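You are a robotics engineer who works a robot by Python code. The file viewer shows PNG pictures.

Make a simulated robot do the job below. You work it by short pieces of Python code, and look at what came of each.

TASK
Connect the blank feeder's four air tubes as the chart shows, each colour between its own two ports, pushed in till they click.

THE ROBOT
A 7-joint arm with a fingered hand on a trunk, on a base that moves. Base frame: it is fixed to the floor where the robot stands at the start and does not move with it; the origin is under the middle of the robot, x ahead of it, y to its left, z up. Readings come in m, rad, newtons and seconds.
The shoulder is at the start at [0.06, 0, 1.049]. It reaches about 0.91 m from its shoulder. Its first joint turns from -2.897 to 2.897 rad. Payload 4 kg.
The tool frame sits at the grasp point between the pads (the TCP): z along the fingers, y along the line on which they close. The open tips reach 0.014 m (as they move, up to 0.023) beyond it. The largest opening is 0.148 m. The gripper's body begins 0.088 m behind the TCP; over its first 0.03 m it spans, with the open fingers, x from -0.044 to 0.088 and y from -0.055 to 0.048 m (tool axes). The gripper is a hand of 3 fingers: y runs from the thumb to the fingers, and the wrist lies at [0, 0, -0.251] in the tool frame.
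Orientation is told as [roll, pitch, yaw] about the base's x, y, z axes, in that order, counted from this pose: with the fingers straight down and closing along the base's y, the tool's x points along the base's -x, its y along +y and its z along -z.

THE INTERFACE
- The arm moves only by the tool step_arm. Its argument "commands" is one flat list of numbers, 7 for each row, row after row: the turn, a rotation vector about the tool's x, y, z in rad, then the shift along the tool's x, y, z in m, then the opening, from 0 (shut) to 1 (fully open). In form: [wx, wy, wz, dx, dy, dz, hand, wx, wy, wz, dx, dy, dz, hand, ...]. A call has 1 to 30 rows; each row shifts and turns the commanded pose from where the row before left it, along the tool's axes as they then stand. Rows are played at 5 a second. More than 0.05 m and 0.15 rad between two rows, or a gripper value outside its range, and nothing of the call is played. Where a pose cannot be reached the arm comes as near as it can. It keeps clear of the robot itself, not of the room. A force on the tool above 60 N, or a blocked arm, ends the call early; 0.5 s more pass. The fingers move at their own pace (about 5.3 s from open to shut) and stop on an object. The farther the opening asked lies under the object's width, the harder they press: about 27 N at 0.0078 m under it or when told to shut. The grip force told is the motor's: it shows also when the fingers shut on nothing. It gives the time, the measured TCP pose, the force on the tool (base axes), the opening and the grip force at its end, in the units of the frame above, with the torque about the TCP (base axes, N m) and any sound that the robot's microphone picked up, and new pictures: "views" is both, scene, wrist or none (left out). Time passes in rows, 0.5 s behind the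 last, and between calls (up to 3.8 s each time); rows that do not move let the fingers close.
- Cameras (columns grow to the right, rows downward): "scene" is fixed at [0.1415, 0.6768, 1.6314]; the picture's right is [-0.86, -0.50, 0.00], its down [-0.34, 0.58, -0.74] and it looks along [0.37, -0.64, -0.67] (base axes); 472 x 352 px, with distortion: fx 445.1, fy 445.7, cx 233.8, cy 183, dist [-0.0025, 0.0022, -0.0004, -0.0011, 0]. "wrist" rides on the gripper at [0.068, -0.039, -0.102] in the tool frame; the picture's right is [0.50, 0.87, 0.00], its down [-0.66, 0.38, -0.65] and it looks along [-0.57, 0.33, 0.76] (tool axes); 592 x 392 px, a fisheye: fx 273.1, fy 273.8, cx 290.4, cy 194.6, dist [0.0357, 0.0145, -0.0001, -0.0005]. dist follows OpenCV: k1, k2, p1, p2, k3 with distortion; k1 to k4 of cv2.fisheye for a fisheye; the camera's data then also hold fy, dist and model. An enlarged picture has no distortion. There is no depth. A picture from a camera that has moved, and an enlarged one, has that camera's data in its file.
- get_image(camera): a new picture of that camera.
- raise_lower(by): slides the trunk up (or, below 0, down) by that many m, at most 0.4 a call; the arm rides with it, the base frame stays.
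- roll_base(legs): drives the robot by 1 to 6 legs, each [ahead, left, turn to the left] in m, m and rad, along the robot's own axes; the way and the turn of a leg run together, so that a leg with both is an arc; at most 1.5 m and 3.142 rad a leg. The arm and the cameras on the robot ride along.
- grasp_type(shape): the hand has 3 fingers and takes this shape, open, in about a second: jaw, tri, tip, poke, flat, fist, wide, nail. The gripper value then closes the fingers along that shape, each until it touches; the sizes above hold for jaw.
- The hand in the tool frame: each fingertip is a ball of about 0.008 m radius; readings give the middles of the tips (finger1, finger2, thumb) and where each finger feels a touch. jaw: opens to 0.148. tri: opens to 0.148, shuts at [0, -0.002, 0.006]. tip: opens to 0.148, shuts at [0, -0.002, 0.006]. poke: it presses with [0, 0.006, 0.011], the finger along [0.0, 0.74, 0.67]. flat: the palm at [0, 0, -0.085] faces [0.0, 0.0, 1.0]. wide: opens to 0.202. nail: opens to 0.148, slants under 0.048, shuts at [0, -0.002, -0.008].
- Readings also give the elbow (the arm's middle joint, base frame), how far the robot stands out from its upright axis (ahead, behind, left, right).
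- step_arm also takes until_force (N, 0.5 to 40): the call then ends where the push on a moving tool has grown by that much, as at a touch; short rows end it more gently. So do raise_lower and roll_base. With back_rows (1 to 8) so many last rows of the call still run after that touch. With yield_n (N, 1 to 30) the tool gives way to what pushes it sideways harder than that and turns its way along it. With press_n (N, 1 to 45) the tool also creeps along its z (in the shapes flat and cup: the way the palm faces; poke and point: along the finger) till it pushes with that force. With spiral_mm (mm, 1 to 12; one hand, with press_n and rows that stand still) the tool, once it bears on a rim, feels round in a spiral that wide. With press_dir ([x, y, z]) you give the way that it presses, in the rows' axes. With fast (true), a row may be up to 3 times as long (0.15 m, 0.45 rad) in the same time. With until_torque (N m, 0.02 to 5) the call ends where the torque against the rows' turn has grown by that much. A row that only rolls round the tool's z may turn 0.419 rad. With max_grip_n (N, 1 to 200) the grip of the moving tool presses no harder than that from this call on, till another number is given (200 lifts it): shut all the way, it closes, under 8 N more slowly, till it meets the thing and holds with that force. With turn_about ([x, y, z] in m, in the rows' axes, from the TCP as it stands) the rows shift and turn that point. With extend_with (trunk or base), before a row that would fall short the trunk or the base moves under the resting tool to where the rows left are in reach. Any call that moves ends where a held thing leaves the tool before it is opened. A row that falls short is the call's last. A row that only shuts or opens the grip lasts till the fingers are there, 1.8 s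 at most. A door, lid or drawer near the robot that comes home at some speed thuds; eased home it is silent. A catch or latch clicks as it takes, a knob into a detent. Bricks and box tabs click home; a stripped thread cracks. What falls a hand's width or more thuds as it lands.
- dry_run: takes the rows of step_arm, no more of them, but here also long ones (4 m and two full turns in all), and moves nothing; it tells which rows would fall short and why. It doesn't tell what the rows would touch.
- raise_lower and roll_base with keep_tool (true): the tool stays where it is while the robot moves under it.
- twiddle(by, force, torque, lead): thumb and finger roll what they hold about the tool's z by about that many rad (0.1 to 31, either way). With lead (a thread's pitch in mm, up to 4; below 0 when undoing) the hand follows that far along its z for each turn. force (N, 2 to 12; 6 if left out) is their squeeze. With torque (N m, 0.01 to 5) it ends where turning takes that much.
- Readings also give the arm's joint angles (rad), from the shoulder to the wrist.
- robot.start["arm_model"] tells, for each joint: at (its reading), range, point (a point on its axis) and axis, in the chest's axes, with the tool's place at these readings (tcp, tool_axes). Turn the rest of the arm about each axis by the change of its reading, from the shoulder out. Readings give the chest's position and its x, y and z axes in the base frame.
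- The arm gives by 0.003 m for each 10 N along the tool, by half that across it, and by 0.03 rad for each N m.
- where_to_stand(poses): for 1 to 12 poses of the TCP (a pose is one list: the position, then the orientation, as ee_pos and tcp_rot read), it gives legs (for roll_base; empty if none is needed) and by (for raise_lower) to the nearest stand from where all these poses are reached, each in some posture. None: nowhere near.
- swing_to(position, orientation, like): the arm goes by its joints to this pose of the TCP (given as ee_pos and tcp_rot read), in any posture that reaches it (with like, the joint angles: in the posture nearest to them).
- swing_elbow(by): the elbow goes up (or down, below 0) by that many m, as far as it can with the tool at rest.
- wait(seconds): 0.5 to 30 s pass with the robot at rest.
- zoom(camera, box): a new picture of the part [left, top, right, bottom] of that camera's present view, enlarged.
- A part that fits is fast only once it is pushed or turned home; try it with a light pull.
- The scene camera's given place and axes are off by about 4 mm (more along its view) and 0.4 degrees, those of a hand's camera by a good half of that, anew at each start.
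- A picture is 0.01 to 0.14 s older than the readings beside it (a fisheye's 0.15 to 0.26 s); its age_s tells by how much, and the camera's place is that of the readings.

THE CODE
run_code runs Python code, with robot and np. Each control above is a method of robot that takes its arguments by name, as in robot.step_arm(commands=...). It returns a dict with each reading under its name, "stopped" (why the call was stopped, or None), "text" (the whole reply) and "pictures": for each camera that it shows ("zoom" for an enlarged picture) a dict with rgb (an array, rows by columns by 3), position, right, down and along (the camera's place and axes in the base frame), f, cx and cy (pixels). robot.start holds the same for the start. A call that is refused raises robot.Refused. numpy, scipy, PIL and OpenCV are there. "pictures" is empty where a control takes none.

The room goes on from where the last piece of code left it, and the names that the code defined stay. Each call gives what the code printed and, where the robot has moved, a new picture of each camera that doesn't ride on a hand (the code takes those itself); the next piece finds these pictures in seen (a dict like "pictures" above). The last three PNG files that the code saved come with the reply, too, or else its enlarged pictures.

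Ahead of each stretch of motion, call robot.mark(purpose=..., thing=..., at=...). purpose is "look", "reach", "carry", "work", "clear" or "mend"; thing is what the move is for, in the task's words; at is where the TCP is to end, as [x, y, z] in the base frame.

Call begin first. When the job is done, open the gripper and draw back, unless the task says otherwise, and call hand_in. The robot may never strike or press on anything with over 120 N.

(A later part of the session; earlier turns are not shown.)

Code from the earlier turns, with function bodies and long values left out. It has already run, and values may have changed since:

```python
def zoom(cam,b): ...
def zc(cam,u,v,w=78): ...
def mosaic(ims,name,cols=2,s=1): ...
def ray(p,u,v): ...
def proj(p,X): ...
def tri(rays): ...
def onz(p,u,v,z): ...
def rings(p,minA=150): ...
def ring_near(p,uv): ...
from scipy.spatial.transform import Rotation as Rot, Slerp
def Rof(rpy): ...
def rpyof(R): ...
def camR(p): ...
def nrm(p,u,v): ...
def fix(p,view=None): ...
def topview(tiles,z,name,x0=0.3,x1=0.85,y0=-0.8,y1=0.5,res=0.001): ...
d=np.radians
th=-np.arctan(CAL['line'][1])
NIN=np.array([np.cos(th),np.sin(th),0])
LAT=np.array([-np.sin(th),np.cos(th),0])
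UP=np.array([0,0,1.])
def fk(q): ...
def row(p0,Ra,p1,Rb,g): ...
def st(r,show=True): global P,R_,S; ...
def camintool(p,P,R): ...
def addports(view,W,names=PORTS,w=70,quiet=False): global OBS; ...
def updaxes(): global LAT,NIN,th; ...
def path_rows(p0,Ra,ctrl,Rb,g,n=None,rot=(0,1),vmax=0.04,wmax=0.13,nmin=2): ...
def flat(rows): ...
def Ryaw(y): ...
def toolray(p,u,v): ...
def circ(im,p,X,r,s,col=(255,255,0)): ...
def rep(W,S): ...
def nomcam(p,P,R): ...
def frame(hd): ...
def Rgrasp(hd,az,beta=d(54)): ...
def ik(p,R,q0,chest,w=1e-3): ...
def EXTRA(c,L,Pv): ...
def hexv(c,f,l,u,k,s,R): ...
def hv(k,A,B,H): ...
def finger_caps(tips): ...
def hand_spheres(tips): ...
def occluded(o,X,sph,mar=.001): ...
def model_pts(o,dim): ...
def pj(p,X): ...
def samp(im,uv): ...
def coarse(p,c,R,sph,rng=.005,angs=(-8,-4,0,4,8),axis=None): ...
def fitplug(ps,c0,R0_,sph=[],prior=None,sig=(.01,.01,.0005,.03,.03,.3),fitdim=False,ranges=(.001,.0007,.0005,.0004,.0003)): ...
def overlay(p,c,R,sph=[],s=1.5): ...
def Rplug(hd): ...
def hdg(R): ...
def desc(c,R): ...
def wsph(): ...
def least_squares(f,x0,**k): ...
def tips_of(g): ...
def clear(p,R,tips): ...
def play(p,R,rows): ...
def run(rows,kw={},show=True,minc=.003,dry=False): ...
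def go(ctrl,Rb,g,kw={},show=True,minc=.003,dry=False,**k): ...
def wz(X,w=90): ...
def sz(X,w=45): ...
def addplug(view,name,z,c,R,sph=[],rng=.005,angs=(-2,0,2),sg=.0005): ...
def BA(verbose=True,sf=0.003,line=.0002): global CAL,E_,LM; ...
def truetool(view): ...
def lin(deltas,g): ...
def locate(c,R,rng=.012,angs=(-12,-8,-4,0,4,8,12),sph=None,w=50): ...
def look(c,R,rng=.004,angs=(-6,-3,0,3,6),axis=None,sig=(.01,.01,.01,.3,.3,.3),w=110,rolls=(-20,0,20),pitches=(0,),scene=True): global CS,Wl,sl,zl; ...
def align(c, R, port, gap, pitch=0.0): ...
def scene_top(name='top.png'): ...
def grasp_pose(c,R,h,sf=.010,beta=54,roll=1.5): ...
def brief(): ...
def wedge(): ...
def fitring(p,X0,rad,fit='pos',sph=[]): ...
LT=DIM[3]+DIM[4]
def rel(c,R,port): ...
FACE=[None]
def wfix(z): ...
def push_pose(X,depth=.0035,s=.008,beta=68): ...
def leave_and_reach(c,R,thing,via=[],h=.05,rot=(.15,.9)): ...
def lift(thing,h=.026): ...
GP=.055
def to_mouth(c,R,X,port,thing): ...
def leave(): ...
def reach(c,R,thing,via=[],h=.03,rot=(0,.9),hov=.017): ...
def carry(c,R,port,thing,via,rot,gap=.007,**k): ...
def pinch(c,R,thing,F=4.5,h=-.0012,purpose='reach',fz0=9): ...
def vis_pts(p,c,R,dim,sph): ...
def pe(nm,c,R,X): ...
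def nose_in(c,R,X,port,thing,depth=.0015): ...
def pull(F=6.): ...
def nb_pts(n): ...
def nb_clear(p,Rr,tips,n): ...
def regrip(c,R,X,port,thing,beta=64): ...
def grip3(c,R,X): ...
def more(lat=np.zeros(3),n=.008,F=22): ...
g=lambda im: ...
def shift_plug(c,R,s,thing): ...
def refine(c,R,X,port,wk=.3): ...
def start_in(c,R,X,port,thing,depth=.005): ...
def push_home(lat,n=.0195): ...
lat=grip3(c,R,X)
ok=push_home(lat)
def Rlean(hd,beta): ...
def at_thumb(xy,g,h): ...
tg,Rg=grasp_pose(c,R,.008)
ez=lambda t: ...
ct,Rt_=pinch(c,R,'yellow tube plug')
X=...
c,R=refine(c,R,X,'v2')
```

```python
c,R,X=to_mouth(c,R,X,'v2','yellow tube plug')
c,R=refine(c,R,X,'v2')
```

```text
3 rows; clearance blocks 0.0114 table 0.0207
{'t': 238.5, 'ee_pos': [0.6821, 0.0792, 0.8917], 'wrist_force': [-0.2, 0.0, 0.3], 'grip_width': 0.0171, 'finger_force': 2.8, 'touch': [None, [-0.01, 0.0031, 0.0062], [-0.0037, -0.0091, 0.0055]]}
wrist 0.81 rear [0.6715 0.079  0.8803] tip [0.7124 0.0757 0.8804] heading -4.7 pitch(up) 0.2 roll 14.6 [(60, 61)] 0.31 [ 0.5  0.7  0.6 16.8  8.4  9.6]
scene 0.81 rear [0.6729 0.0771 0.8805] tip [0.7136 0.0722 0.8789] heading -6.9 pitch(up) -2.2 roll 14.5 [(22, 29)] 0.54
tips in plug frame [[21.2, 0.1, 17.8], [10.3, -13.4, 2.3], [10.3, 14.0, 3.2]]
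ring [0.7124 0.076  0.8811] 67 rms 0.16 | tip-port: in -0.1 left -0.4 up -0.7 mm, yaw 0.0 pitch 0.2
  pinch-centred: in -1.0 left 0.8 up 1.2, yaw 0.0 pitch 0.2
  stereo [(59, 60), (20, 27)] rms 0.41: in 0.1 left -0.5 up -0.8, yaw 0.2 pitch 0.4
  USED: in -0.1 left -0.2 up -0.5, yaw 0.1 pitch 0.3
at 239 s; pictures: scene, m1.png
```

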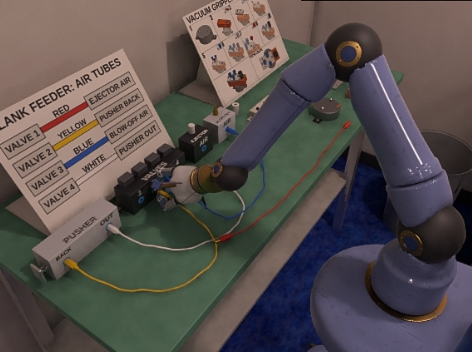

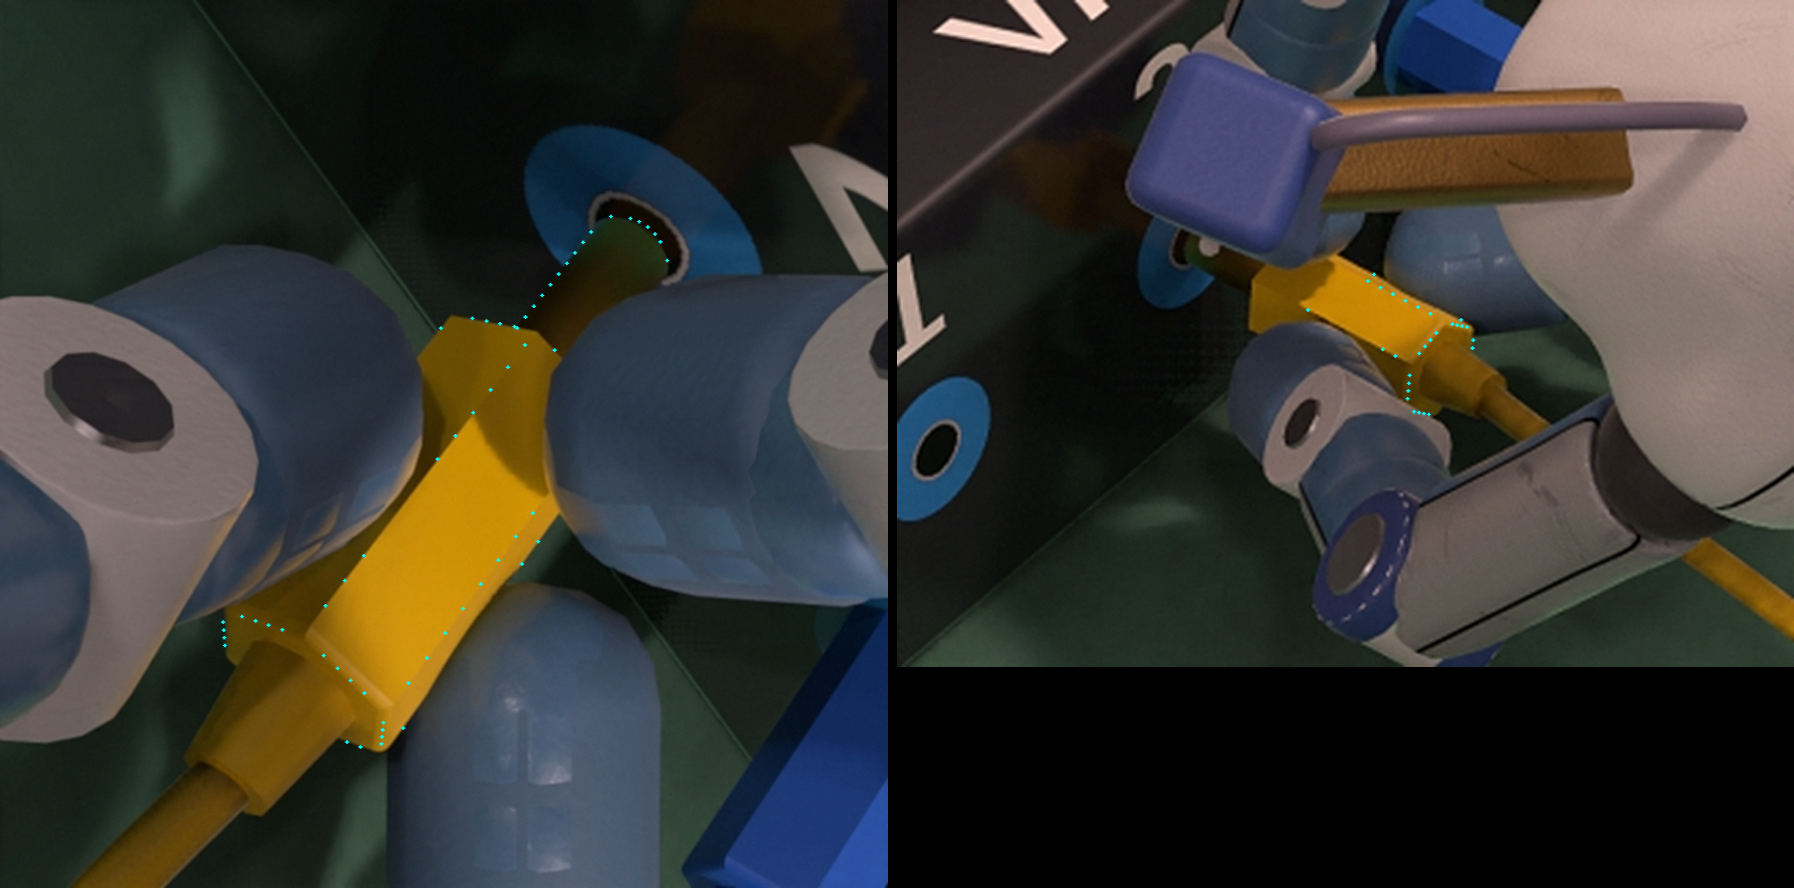

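```python
c,R,X=start_in(c+UP*.0003+LAT*.0002,R,X,'v2','yellow tube plug',depth=.0055)
```

```text
7 rows; clearance blocks 0.0063 table 0.0216
{'t': 240.1, 'ee_pos': [0.6862, 0.0785, 0.8914], 'wrist_force': [-1.1, 0.4, 0.0], 'mean force': [-1.31, -0.1, -0.09], 'grip_width': 0.0171, 'finger_force': 2.8, 'touch': [None, [-0.0101, 0.0023, 0.0058], [-0.0038, -0.0093, 0.0052]]}
wrist 0.74 rear [0.6752 0.0783 0.88  ] tip [0.7161 0.0753 0.8804] heading -4.2 pitch(up) 0.6 roll 14.4 [(45, 47)] 0.31 [ 0.5  0.8  0.7 23.5 17.5 20. ]
scene 0.79 rear [0.6766 0.0762 0.8799] tip [0.7174 0.073  0.8805] heading -4.4 pitch(up) 0.8 roll 14.0 [(20, 27)] 0.34
tips in plug frame [[21.6, 0.0, 17.8], [10.2, -12.0, 2.8], [10.7, 14.0, 3.2]]
ring [0.7125 0.0757 0.8809] 54 rms 0.17 | tip-port: in 3.6 left -0.2 up -0.5 mm, yaw 0.5 pitch 0.6
at 240 s; pictures: scene, m1.png
```

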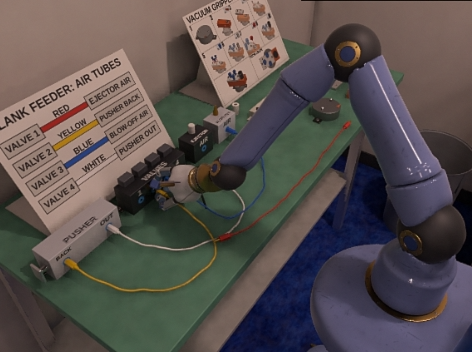

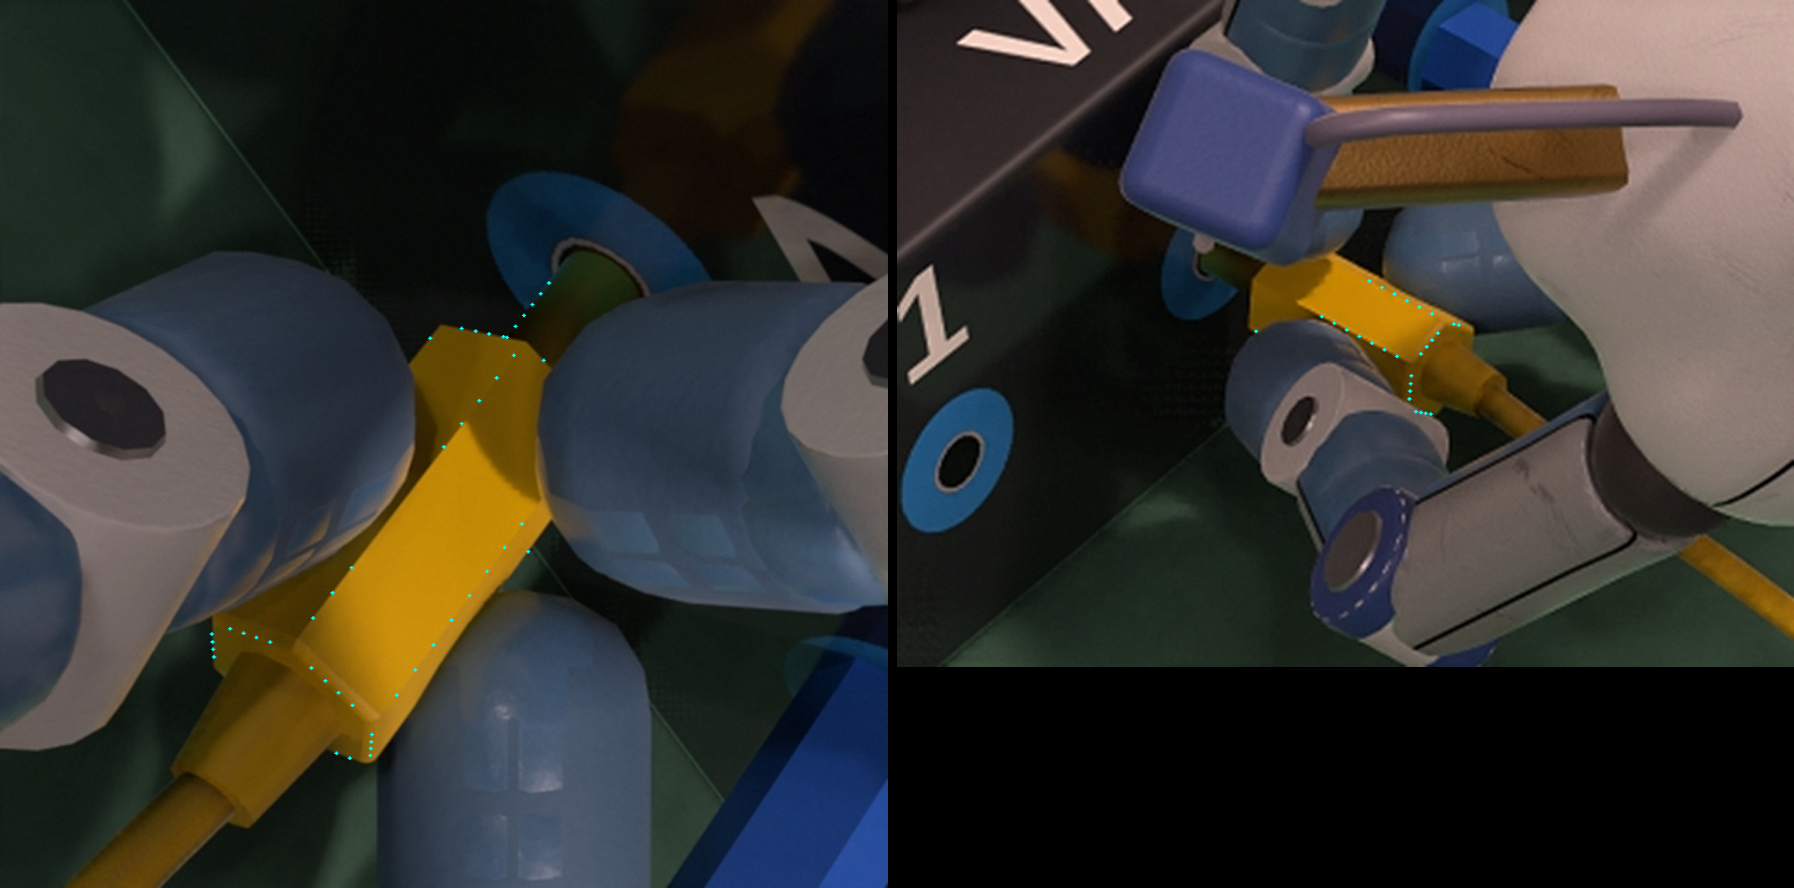

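```python
c,R,X=regrip(c-UP*.003,R,X-LAT*.0005,'v2','yellow tube plug')
```

```text
6 rows; clearance blocks 0.0028 table 0.0092
{'t': 241.9, 'ee_pos': [0.6806, 0.0798, 0.8827], 'wrist_force': [-0.1, -0.5, 0.5], 'grip_width': 0.0234, 'finger_force': 0.0}
wrist 0.83 rear [0.6758 0.0782 0.8721] tip [0.7158 0.0748 0.8802] heading -4.8 pitch(up) 11.3 roll 13.3 [(81, 82)] 0.35 [ 0.6  0.5  0.5 10.7 13.  14.5]
scene 0.69 rear [0.6762 0.0769 0.8722] tip [0.7162 0.0736 0.8808] heading -4.8 pitch(up) 12.1 roll 12.9 [(24, 24)] 0.44
tips in plug frame [[18.2, 1.6, 25.9], [6.1, -15.4, -0.0], [5.1, 19.5, -0.3]]
ring [0.713  0.0752 0.8803] 52 rms 0.18 | tip-port: in 2.8 left -0.2 up -0.1 mm, yaw -0.0 pitch 11.3
at 242 s; pictures: scene, m1.png
```

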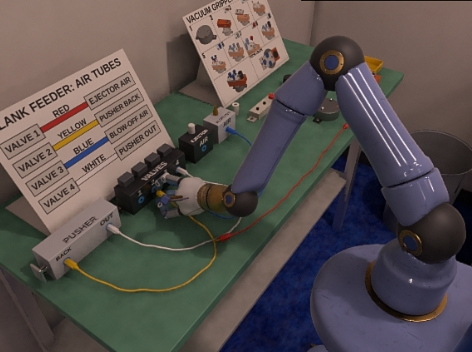

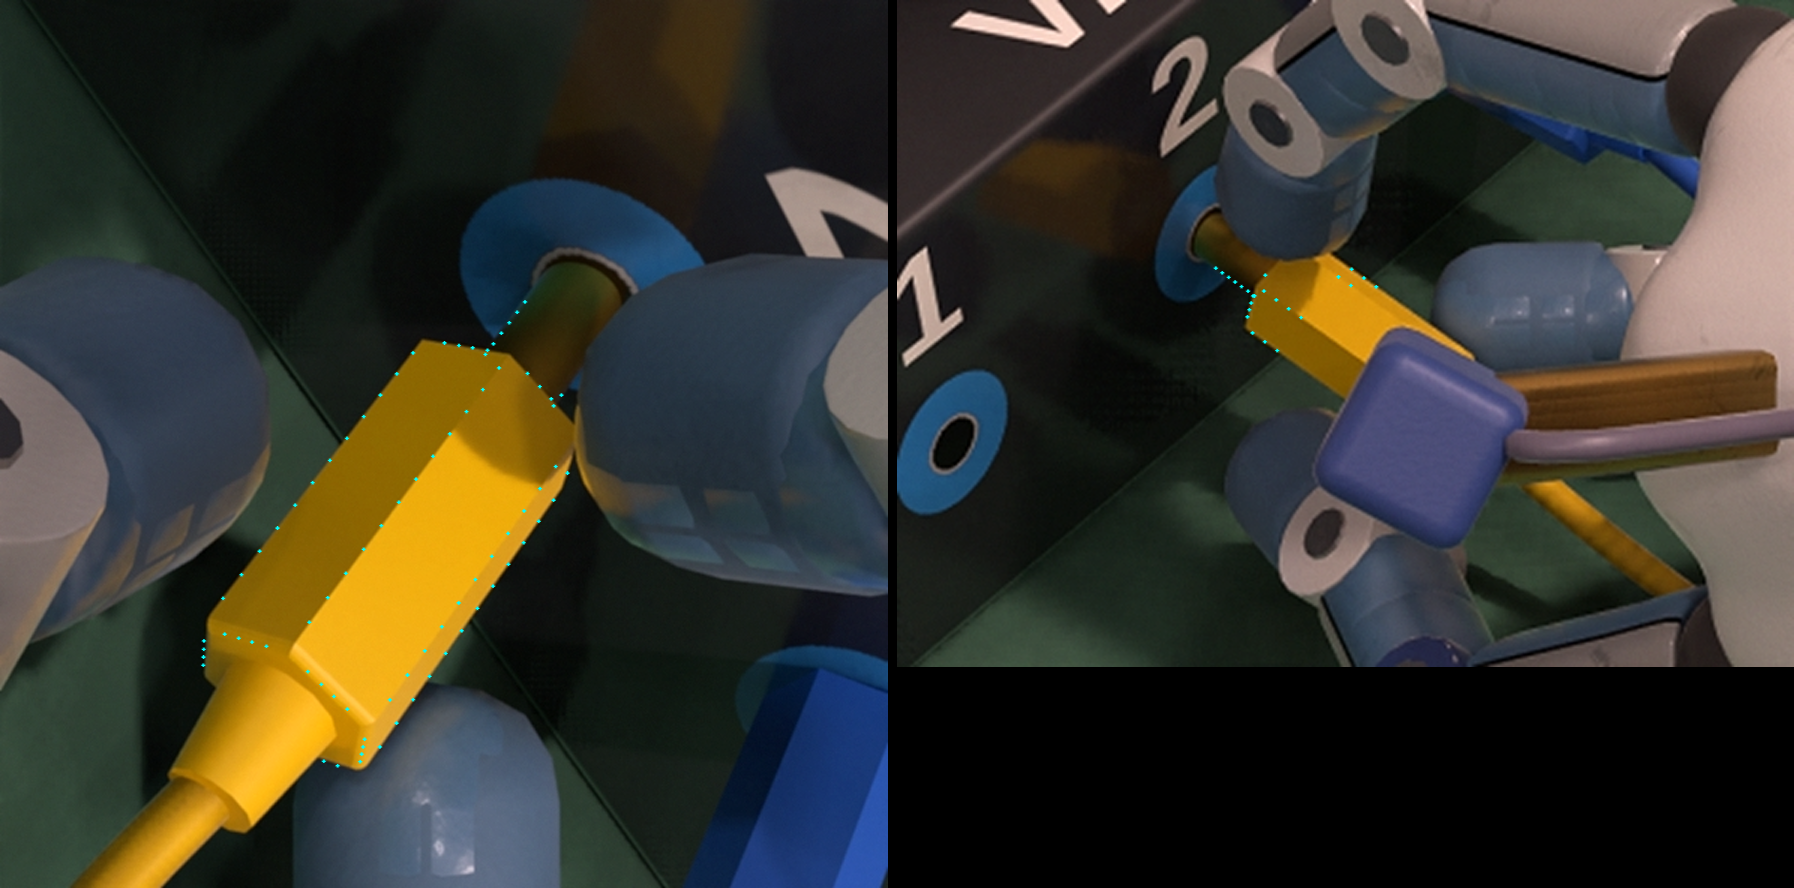

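```python
lat=grip3(c+UP*.0008,R,X)+UP*.0006; print(lat)
ok=push_home(lat); print(ok)
FACE[0]=.027
c,R=look(X-NIN*.028,Rplug(th)@Rot.from_rotvec([d(13),0,0]).as_matrix(),rolls=(0,))
```

```text
centre by [-0.0019 -0.0013 -0.0032]
5 rows; clearance blocks 0.0129 table 0.0055
{'t': 244.7, 'ee_pos': [0.6777, 0.0789, 0.8807], 'wrist_force': [-0.4, 0.4, -0.2], 'mean force': [-0.2, 0.07, -0.15], 'grip_width': 0.0002, 'finger_force': 15.6}
Traceback (most recent call last):
  File "code112", line 1, in <module>
    lat=grip3(c+UP*.0008,R,X)+UP*.0006; print(lat)
        ~~~~~^^^^^^^^^^^^^^^^
  File "code89", line 5, in grip3
    assert S.get('touch') and all(S['touch'])
           ^^^^^^^^^^^^^^^^^^^^^^^^^^^^^^^^^^
AssertionError
at 245 s; pictures: scene
```

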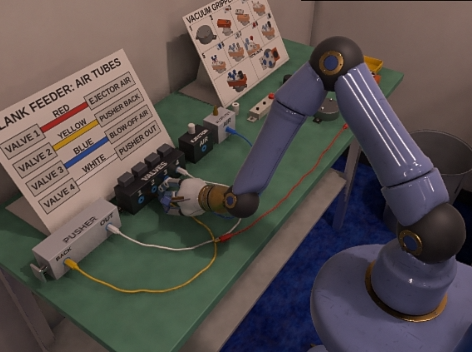

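```python
W=robot.get_image(camera='wrist')['pictures']['wrist']; z1=sz(np.array([.68,.08,.865]),70)
mosaic([W['rgb']],'w0.png',1,2); mosaic([z1['rgb']],'m2.png',1,2); print(S['text'])
```

```text
t: 244.7
ee_pos: [0.6777, 0.0789, 0.8807]
tcp_rot: [0.8, 0.894, -2.305]
wrist_force: [-0.4, 0.4, -0.2]
mean force: [-0.2, 0.07, -0.15]
moment: [0.02, -0.01, 0.0]
grip_width: 0.0002
finger_force: 15.6
shape: jaw
fingertips: [[0.0063, 0.0039, 0.0068], [-0.0069, 0.005, 0.008], [0.0005, -0.0065, 0.0072]]
joint angles: [0.466, 0.815, 0.691, 2.21, 0.377, -1.002, 0.445]
elbow: [0.3449, -0.0506, 1.2573]
joints allow a turn about the tool's z of: [3.84, -6.283]
trunk travel left (down, up): [-0.484, 0.106]
robot x, y, heading: [0.0411, 0.0481, -0.001]
stands out: [0.66, 0.327, 0.32, 0.31]
chest position: [0.0396, 0.0498, 1.0491]
chest axes: [[1.0, 0.0, -0.0001], [0.0, 1.0, 0.0], [0.0001, 0.0, 1.0]]
at 246 s; pictures: w0.png, m2.png
```

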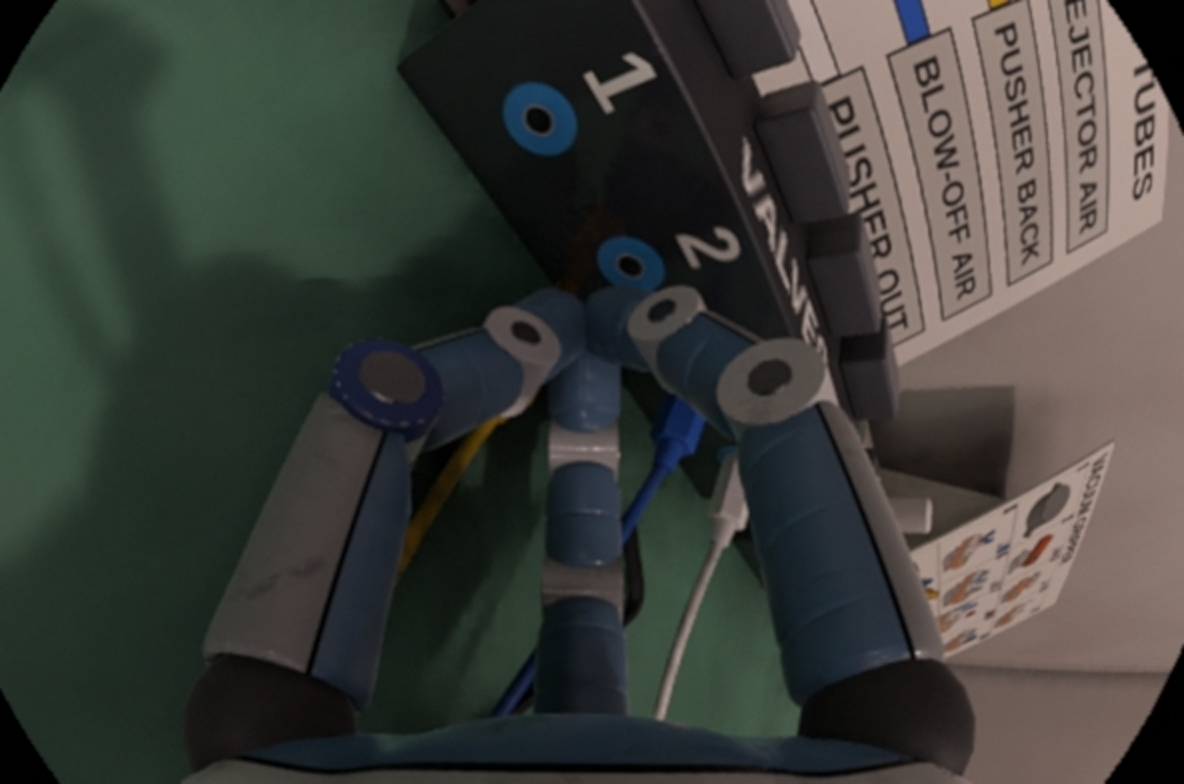

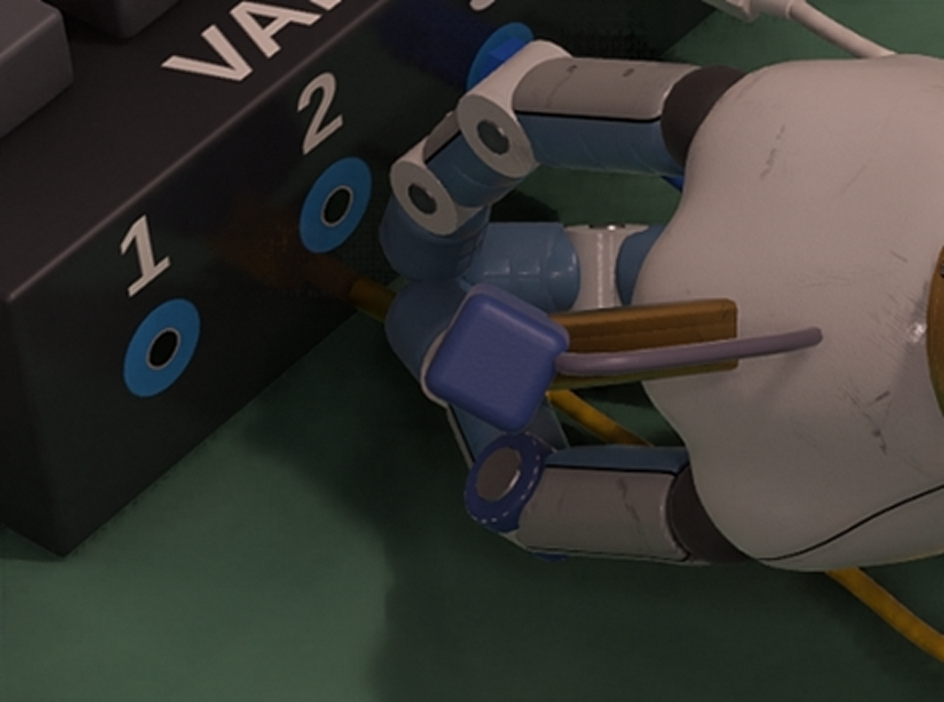

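```python
FACE[0]=None
c=LM['v2']-NIN*(LT+.002)+LAT*.001; c[2]=CAL['zc']; R=Rplug(th)
tg,Rg=grasp_pose(c,R,.016,sf=.008)
robot.mark(purpose='mend',thing='yellow tube plug',at=tg.tolist())
run(path_rows(P,R_,[P+UP*.006,tg],Rg,.16,n=5),dict(max_grip_n=4.5),show=False,minc=0); brief()
c,R=look(c,R,rng=.008,sig=(.01,.01,.003,.3,.02,.3),w=120)
```

```text
5 rows; clearance blocks 0.0100 table 0.0075
{'t': 247.9, 'ee_pos': [0.6803, 0.0792, 0.8843], 'wrist_force': [0.4, 0.3, 0.5], 'grip_width': 0.0236, 'finger_force': 0.1}
wrist 0.76 rear [0.673  0.0768 0.8572] tip [0.7139 0.0743 0.8571] heading -3.5 pitch(up) -0.1 roll 8.5 [(80, 85)] 0.46 [ 0.5  0.5  0.8 16.9  8.4  7.1]
scene 0.77 rear [0.6729 0.0746 0.8569] tip [0.7138 0.0722 0.8581] heading -3.3 pitch(up) 1.6 roll 8.3 [(27, 35)] 0.44
tips in plug frame [[23.1, 2.8, 40.0], [5.6, -13.8, 15.8], [6.5, 20.0, 15.4]]
at 248 s; pictures: scene, m1.png
```

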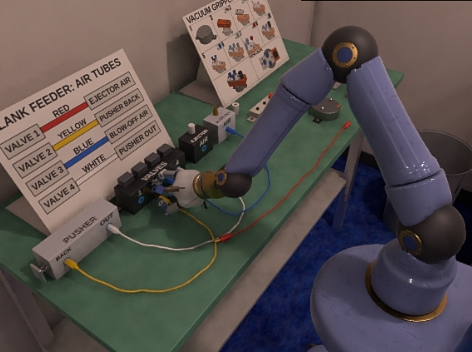

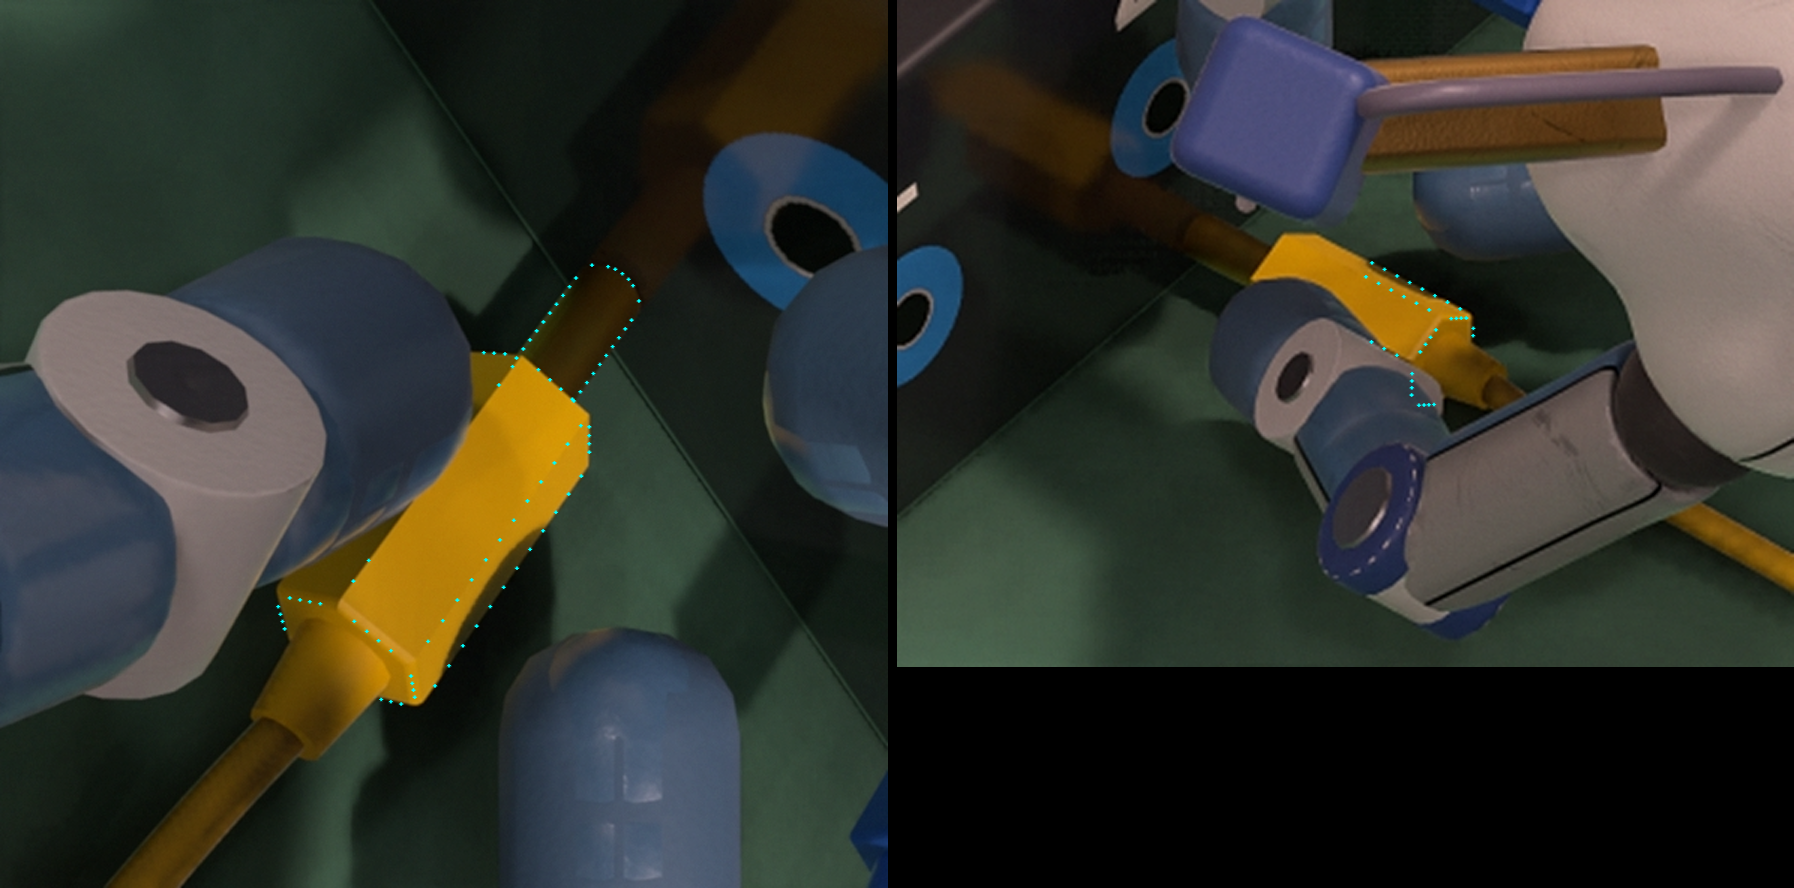

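```python
ct,Rt_=pinch(c-NIN*.001,R,'yellow tube plug',purpose='mend')
h=.026; robot.mark(purpose='mend',thing='yellow tube plug',at=(P+UP*h-NIN*.004).tolist())
run(lin([UP*h*x-NIN*b for x,b in zip((.08,.17,.25,.3,.2),(.0015,.0015,.001,0,0))],GP),show=False); brief(); wedge()
c,R=look(P+R_@ct,R_@Rt_); X=rel(c,R,'v2'); c,R=refine(c,R,X,'v2')
```

```text
7 rows; clearance blocks 0.0067 table -0.0051
{'t': 249.4, 'ee_pos': [0.6792, 0.0751, 0.8672], 'wrist_force': [-0.9, 0.7, 6.2], 'mean force': [-0.2, 1.65, 6.96], 'grip_width': 0.0212, 'finger_force': 0.2, 'touch': [None, [-0.0186, 0.0074, 0.0091], [-0.0046, -0.0163, 0.0133]]}
press more 0.000816
6 rows; clearance blocks 0.0118 table -0.0043
{'t': 250.7, 'ee_pos': [0.6798, 0.0759, 0.8661], 'wrist_force': [-1.4, 2.0, 4.7], 'mean force': [-1.23, 1.75, 4.52], 'grip_width': 0.0178, 'finger_force': 5.0, 'touch': [None, [-0.0101, 0.0045, 0.0053], [-0.0045, -0.0109, 0.0085]]}
5 rows; clearance blocks 0.0171 table -0.0020
{'t': 252.1, 'ee_pos': [0.6769, 0.0737, 0.89], 'wrist_force': [0.0, 0.4, -0.1], 'grip_width': 0.0167, 'finger_force': 3.0, 'touch': [None, [-0.0097, 0.0019, 0.0059], [-0.0041, -0.0093, 0.0058]]}
wedge half-angle 3.5
wrist 0.77 rear [0.6698 0.0732 0.8786] tip [0.7107 0.0714 0.8791] heading -2.6 pitch(up) 0.7 roll 16.1 [(57, 59)] 0.43 [ 0.7  0.8  0.9 17.5  9.3 10.7]
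scene 0.95 rear [0.6718 0.0709 0.8787] tip [0.7127 0.0675 0.8789] heading -4.8 pitch(up) 0.4 roll 16.5 [(9, 9)] 0.32
tips in plug frame [[17.4, 0.2, 17.6], [6.6, -12.6, 2.2], [6.8, 13.6, 1.9]]
ring [0.7133 0.0746 0.8813] 102 rms 0.17 | tip-port: in -2.3 left -3.4 up -2.2 mm, yaw 2.1 pitch 0.7
  pinch-centred: in -3.2 left -2.5 up -0.7, yaw 2.1 pitch 0.7
  stereo [(58, 59), (6, 11)] rms 0.51: in -2.3 left -3.4 up -2.1, yaw 2.1 pitch 0.7
  USED: in -2.6 left -3.1 up -1.7, yaw 2.1 pitch 0.7
at 252 s; pictures: scene, m1.png
```

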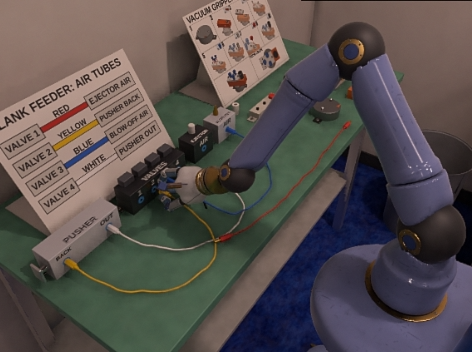

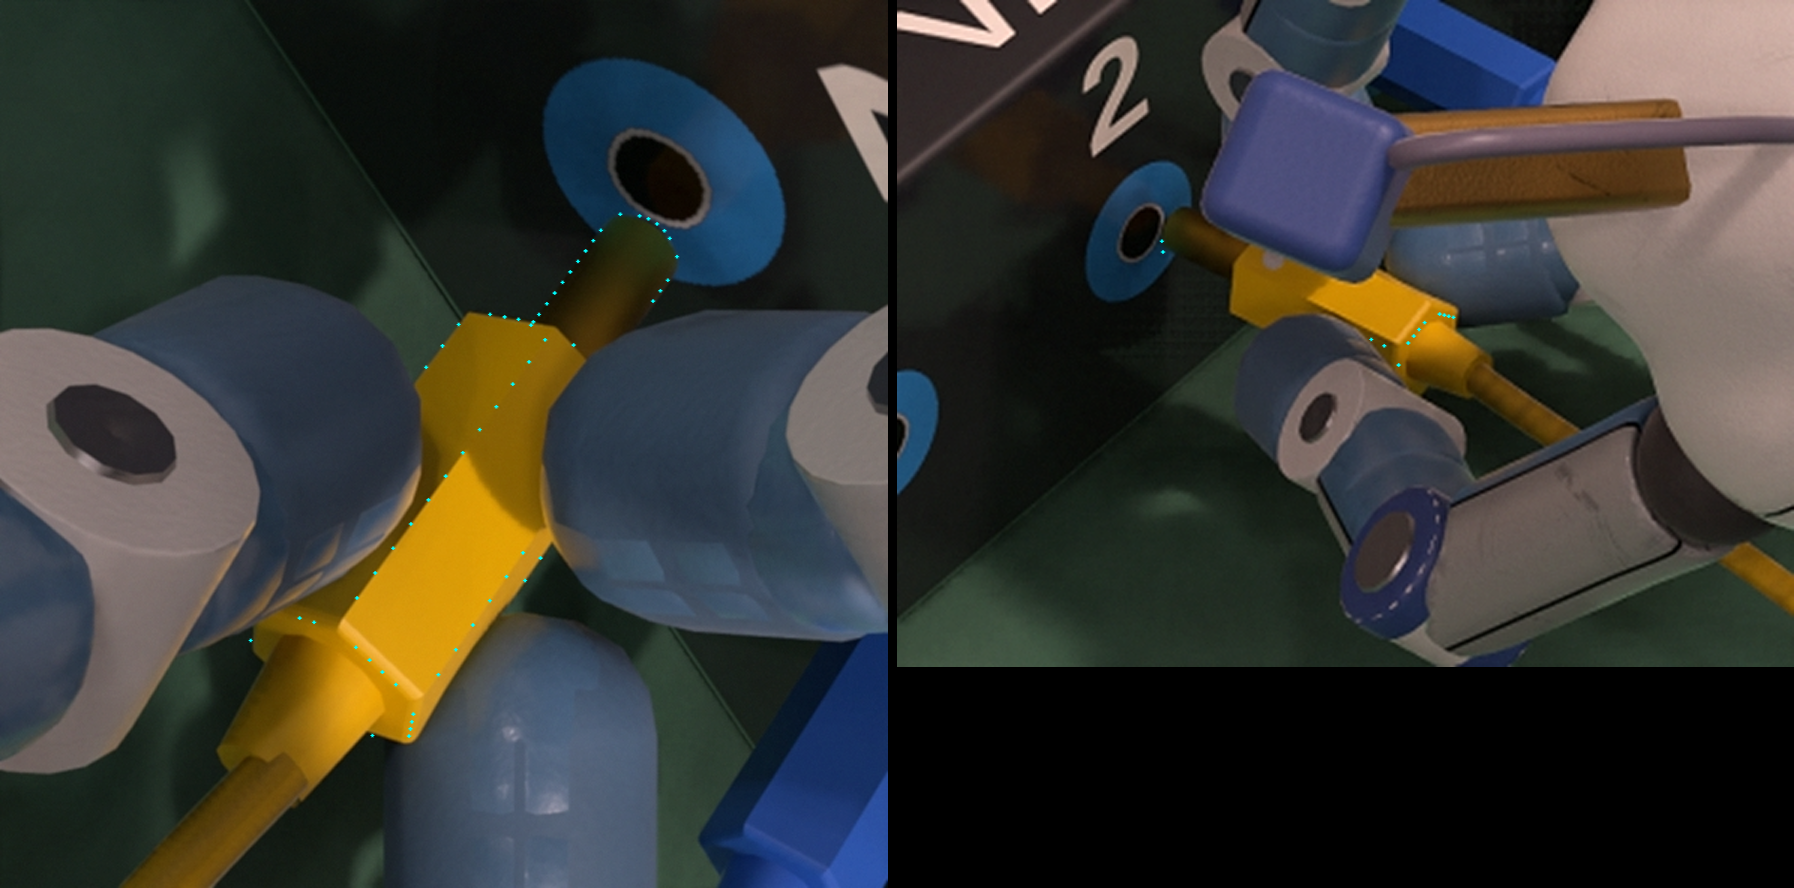

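```python
c,R,X=to_mouth(c,R,X,'v2','yellow tube plug')
c,R=refine(c,R,X,'v2')
```

```text
3 rows; clearance blocks 0.0164 table 0.0201
{'t': 253.2, 'ee_pos': [0.6786, 0.0771, 0.8936], 'wrist_force': [-0.9, -0.2, 0.1], 'grip_width': 0.0167, 'finger_force': 3.2, 'touch': [None, [-0.0103, 0.0019, 0.0055], [-0.0039, -0.009, 0.0057]]}
wrist 0.79 rear [0.6714 0.0768 0.8822] tip [0.7123 0.0737 0.8827] heading -4.3 pitch(up) 0.7 roll 15.7 [(57, 58)] 0.36 [ 0.7  0.9  0.8 17.9  9.  10.6]
scene 0.96 rear [0.672  0.0761 0.8829] tip [0.7128 0.0725 0.8816] heading -5.1 pitch(up) -1.8 roll 15.4 [(14, 15)] 0.68
tips in plug frame [[17.5, 0.2, 17.6], [6.5, -12.5, 2.2], [6.8, 13.7, 2.0]]
ring [0.7139 0.0743 0.8804] 81 rms 0.17 | tip-port: in -1.5 left -0.7 up 2.3 mm, yaw 0.4 pitch 0.7
  pinch-centred: in -2.4 left 0.3 up 3.9, yaw 0.4 pitch 0.7
  stereo [(58, 59), (10, 16)] rms 0.37: in -1.5 left -0.7 up 2.3, yaw 0.3 pitch 0.6
  USED: in -1.8 left -0.4 up 2.8, yaw 0.4 pitch 0.7
at 253 s; pictures: scene, m1.png
```

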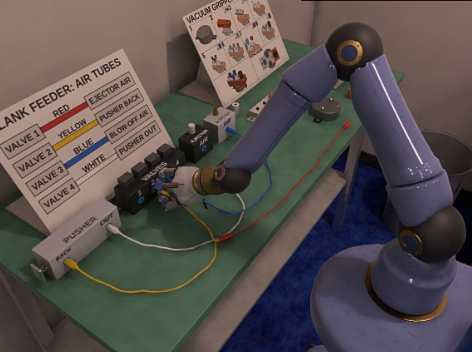

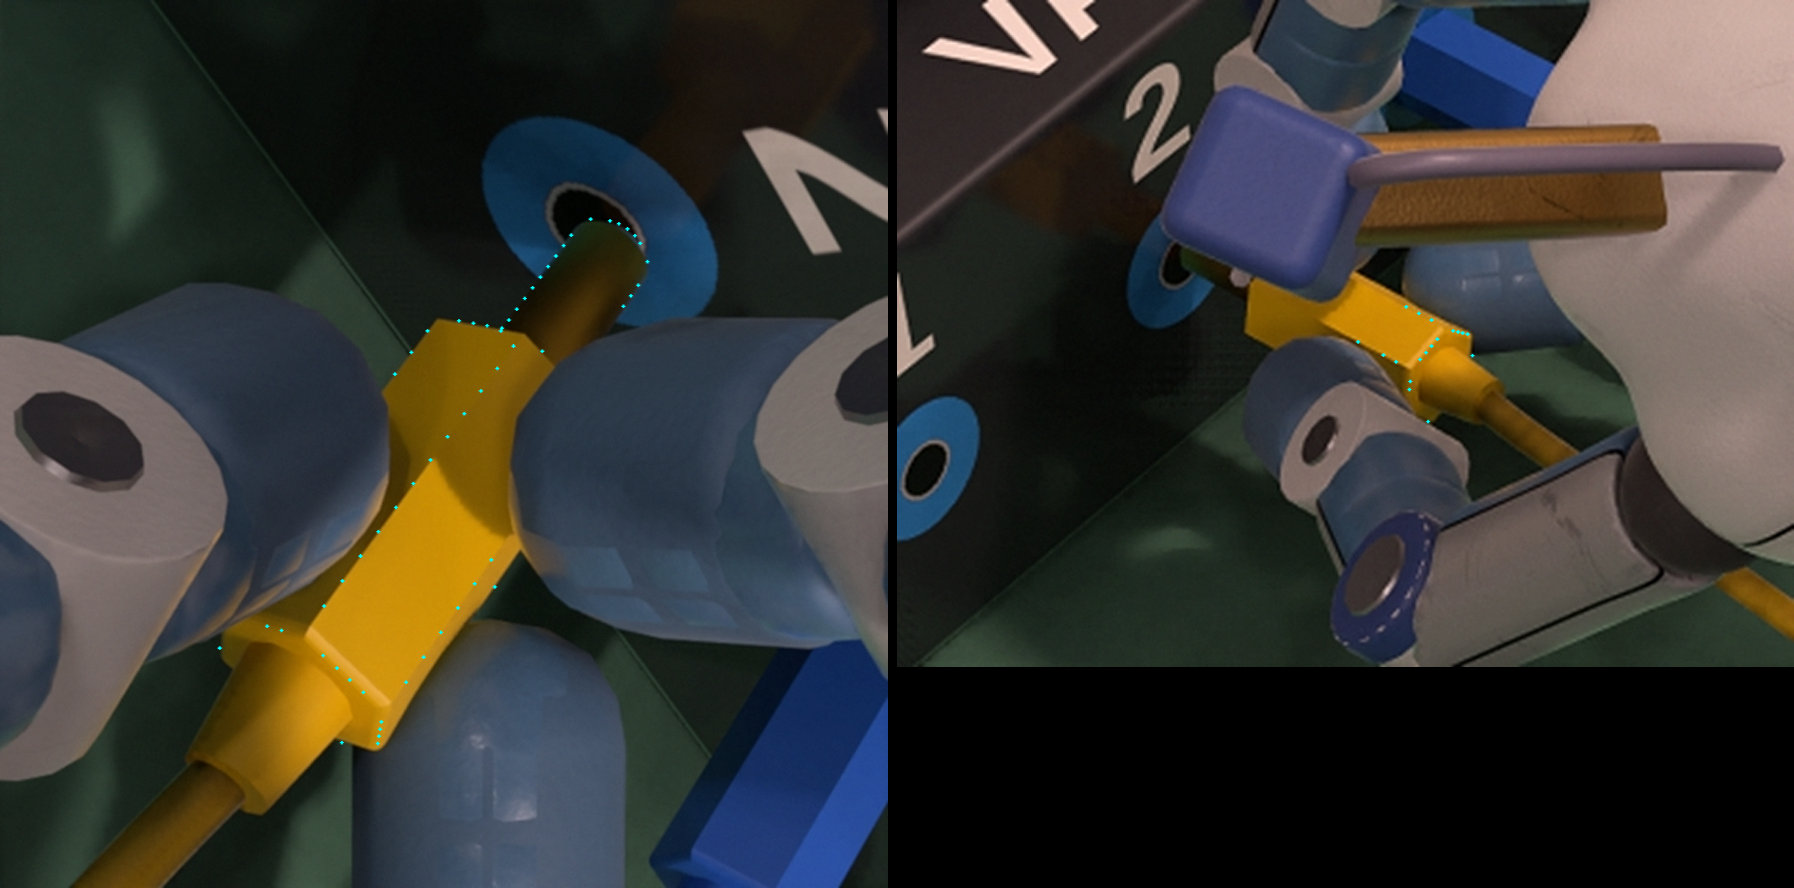

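```python
def nudge(c,R,X,port,thing,gap=.0008,k=.8):
    e=c+R[:,0]*LT-X; lat=-(e-NIN*(e@NIN))*k; n=max(0,-gap-e@NIN)
    ct,Rt_=R_.T@(c-P),R_.T@R; P0=P.copy()
    robot.mark(purpose='carry',thing=thing,at=(P+lat+NIN*n).tolist())
    run(lin([lat*.6,lat*.4+NIN*n],GP),minc=-1,show=False); brief(); print('asked',lat+NIN*n,'got',P-P0)
    c,R=look(P+R_@ct,R_@Rt_,rolls=(0,)); X=rel(c,R,port); c,R=refine(c,R,X,port); return c,R,X
c,R,X=nudge(c,R,X,'v2','yellow tube plug')
```

```text
2 rows; clearance blocks 0.0148 table 0.0210
{'t': 253.8, 'ee_pos': [0.6793, 0.0781, 0.8912], 'wrist_force': [-0.2, 0.6, 0.2], 'grip_width': 0.0167, 'finger_force': 2.9, 'touch': [None, [-0.01, 0.0019, 0.0066], [-0.0032, -0.009, 0.0065]]}
asked [ 0.001   0.0002 -0.0022] got [ 0.0007  0.001  -0.0024]
wrist 0.84 rear [0.6721 0.0778 0.8798] tip [0.713  0.0747 0.8804] heading -4.3 pitch(up) 0.8 roll 15.9 [(55, 58)] 0.27 [ 0.6  0.8  0.8 19.4  8.6  9.9]
scene 0.96 rear [0.6733 0.0769 0.8803] tip [0.7141 0.073  0.8794] heading -5.4 pitch(up) -1.3 roll 16.1 [(11, 14)] 0.34
tips in plug frame [[17.6, 0.2, 17.5], [7.9, -11.7, 3.4], [6.8, 13.7, 1.9]]
ring [0.7144 0.0747 0.8796] 78 rms 0.18 | tip-port: in -1.4 left -0.1 up 0.8 mm, yaw 0.4 pitch 0.8
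  pinch-centred: in -2.3 left 0.9 up 2.4, yaw 0.4 pitch 0.8
  stereo [(56, 58), (14, 17)] rms 0.42: in -1.5 left -0.0 up 0.9, yaw 0.4 pitch 0.7
  USED: in -1.7 left 0.2 up 1.3, yaw 0.4 pitch 0.8
at 254 s; pictures: scene, m1.png
```

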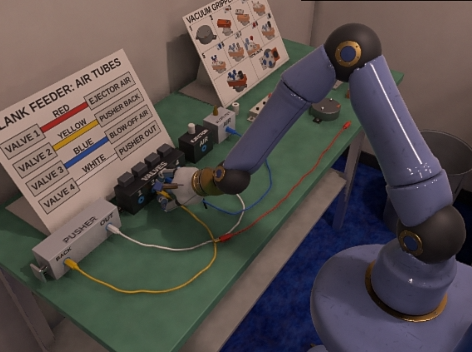

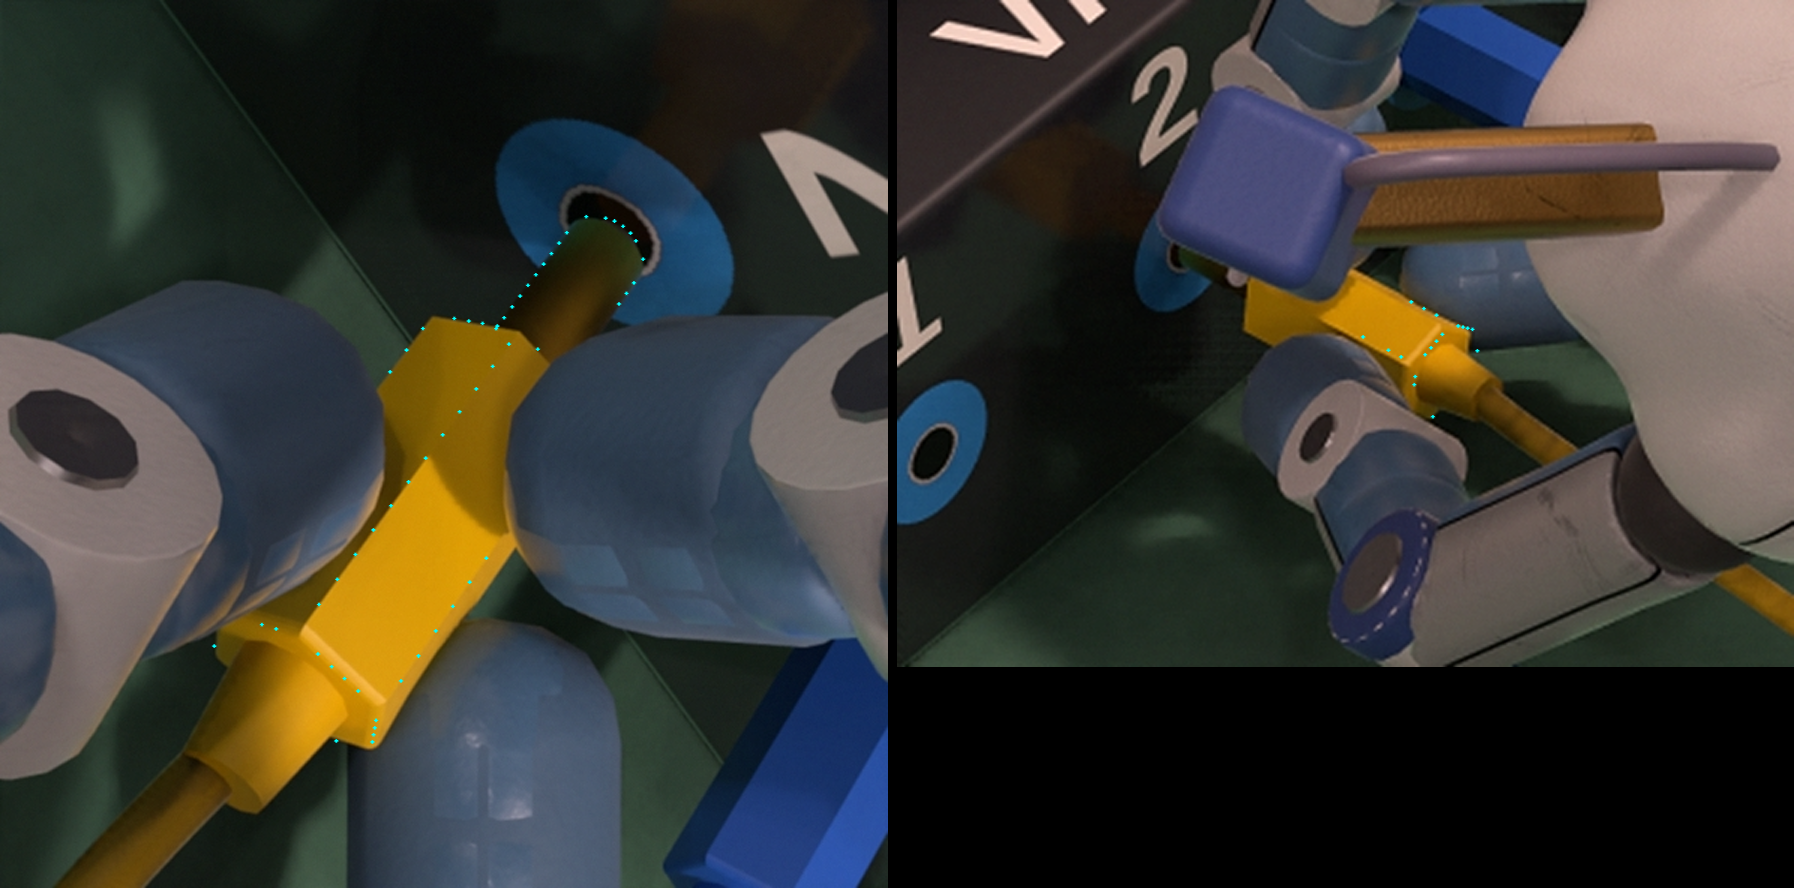

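```python
X=X+np.array([-.0004,.0004,.0006])
c,R,X=start_in(c,R,X,'v2','yellow tube plug',depth=.0065)
```

```text
7 rows; clearance blocks 0.0074 table 0.0208
{'t': 255.3, 'ee_pos': [0.686, 0.0785, 0.8902], 'wrist_force': [-1.4, -0.5, 0.1], 'mean force': [-1.34, 0.14, -0.18], 'grip_width': 0.0165, 'finger_force': 3.6, 'touch': [None, [-0.0106, 0.0022, 0.0055], [-0.0037, -0.0095, 0.0062]]}
wrist 0.68 rear [0.6759 0.0798 0.8785] tip [0.7165 0.0741 0.8787] heading -8.0 pitch(up) 0.3 roll 16.5 [(39, 41)] 0.24 [ 0.8  1.1  1.  24.2 17.1 21.2]
scene 0.88 rear [0.6767 0.0767 0.8785] tip [0.7172 0.0703 0.8777] heading -9.0 pitch(up) -1.2 roll 13.2 [(21, 25)] 0.64
tips in plug frame [[20.7, 0.1, 17.8], [10.4, -12.7, 2.3], [9.1, 12.9, 2.2]]
ring [0.7128 0.0752 0.8801] 53 rms 0.17 | tip-port: in 3.7 left -0.8 up -1.4 mm, yaw -3.3 pitch 0.3
at 255 s; pictures: scene, m1.png
```

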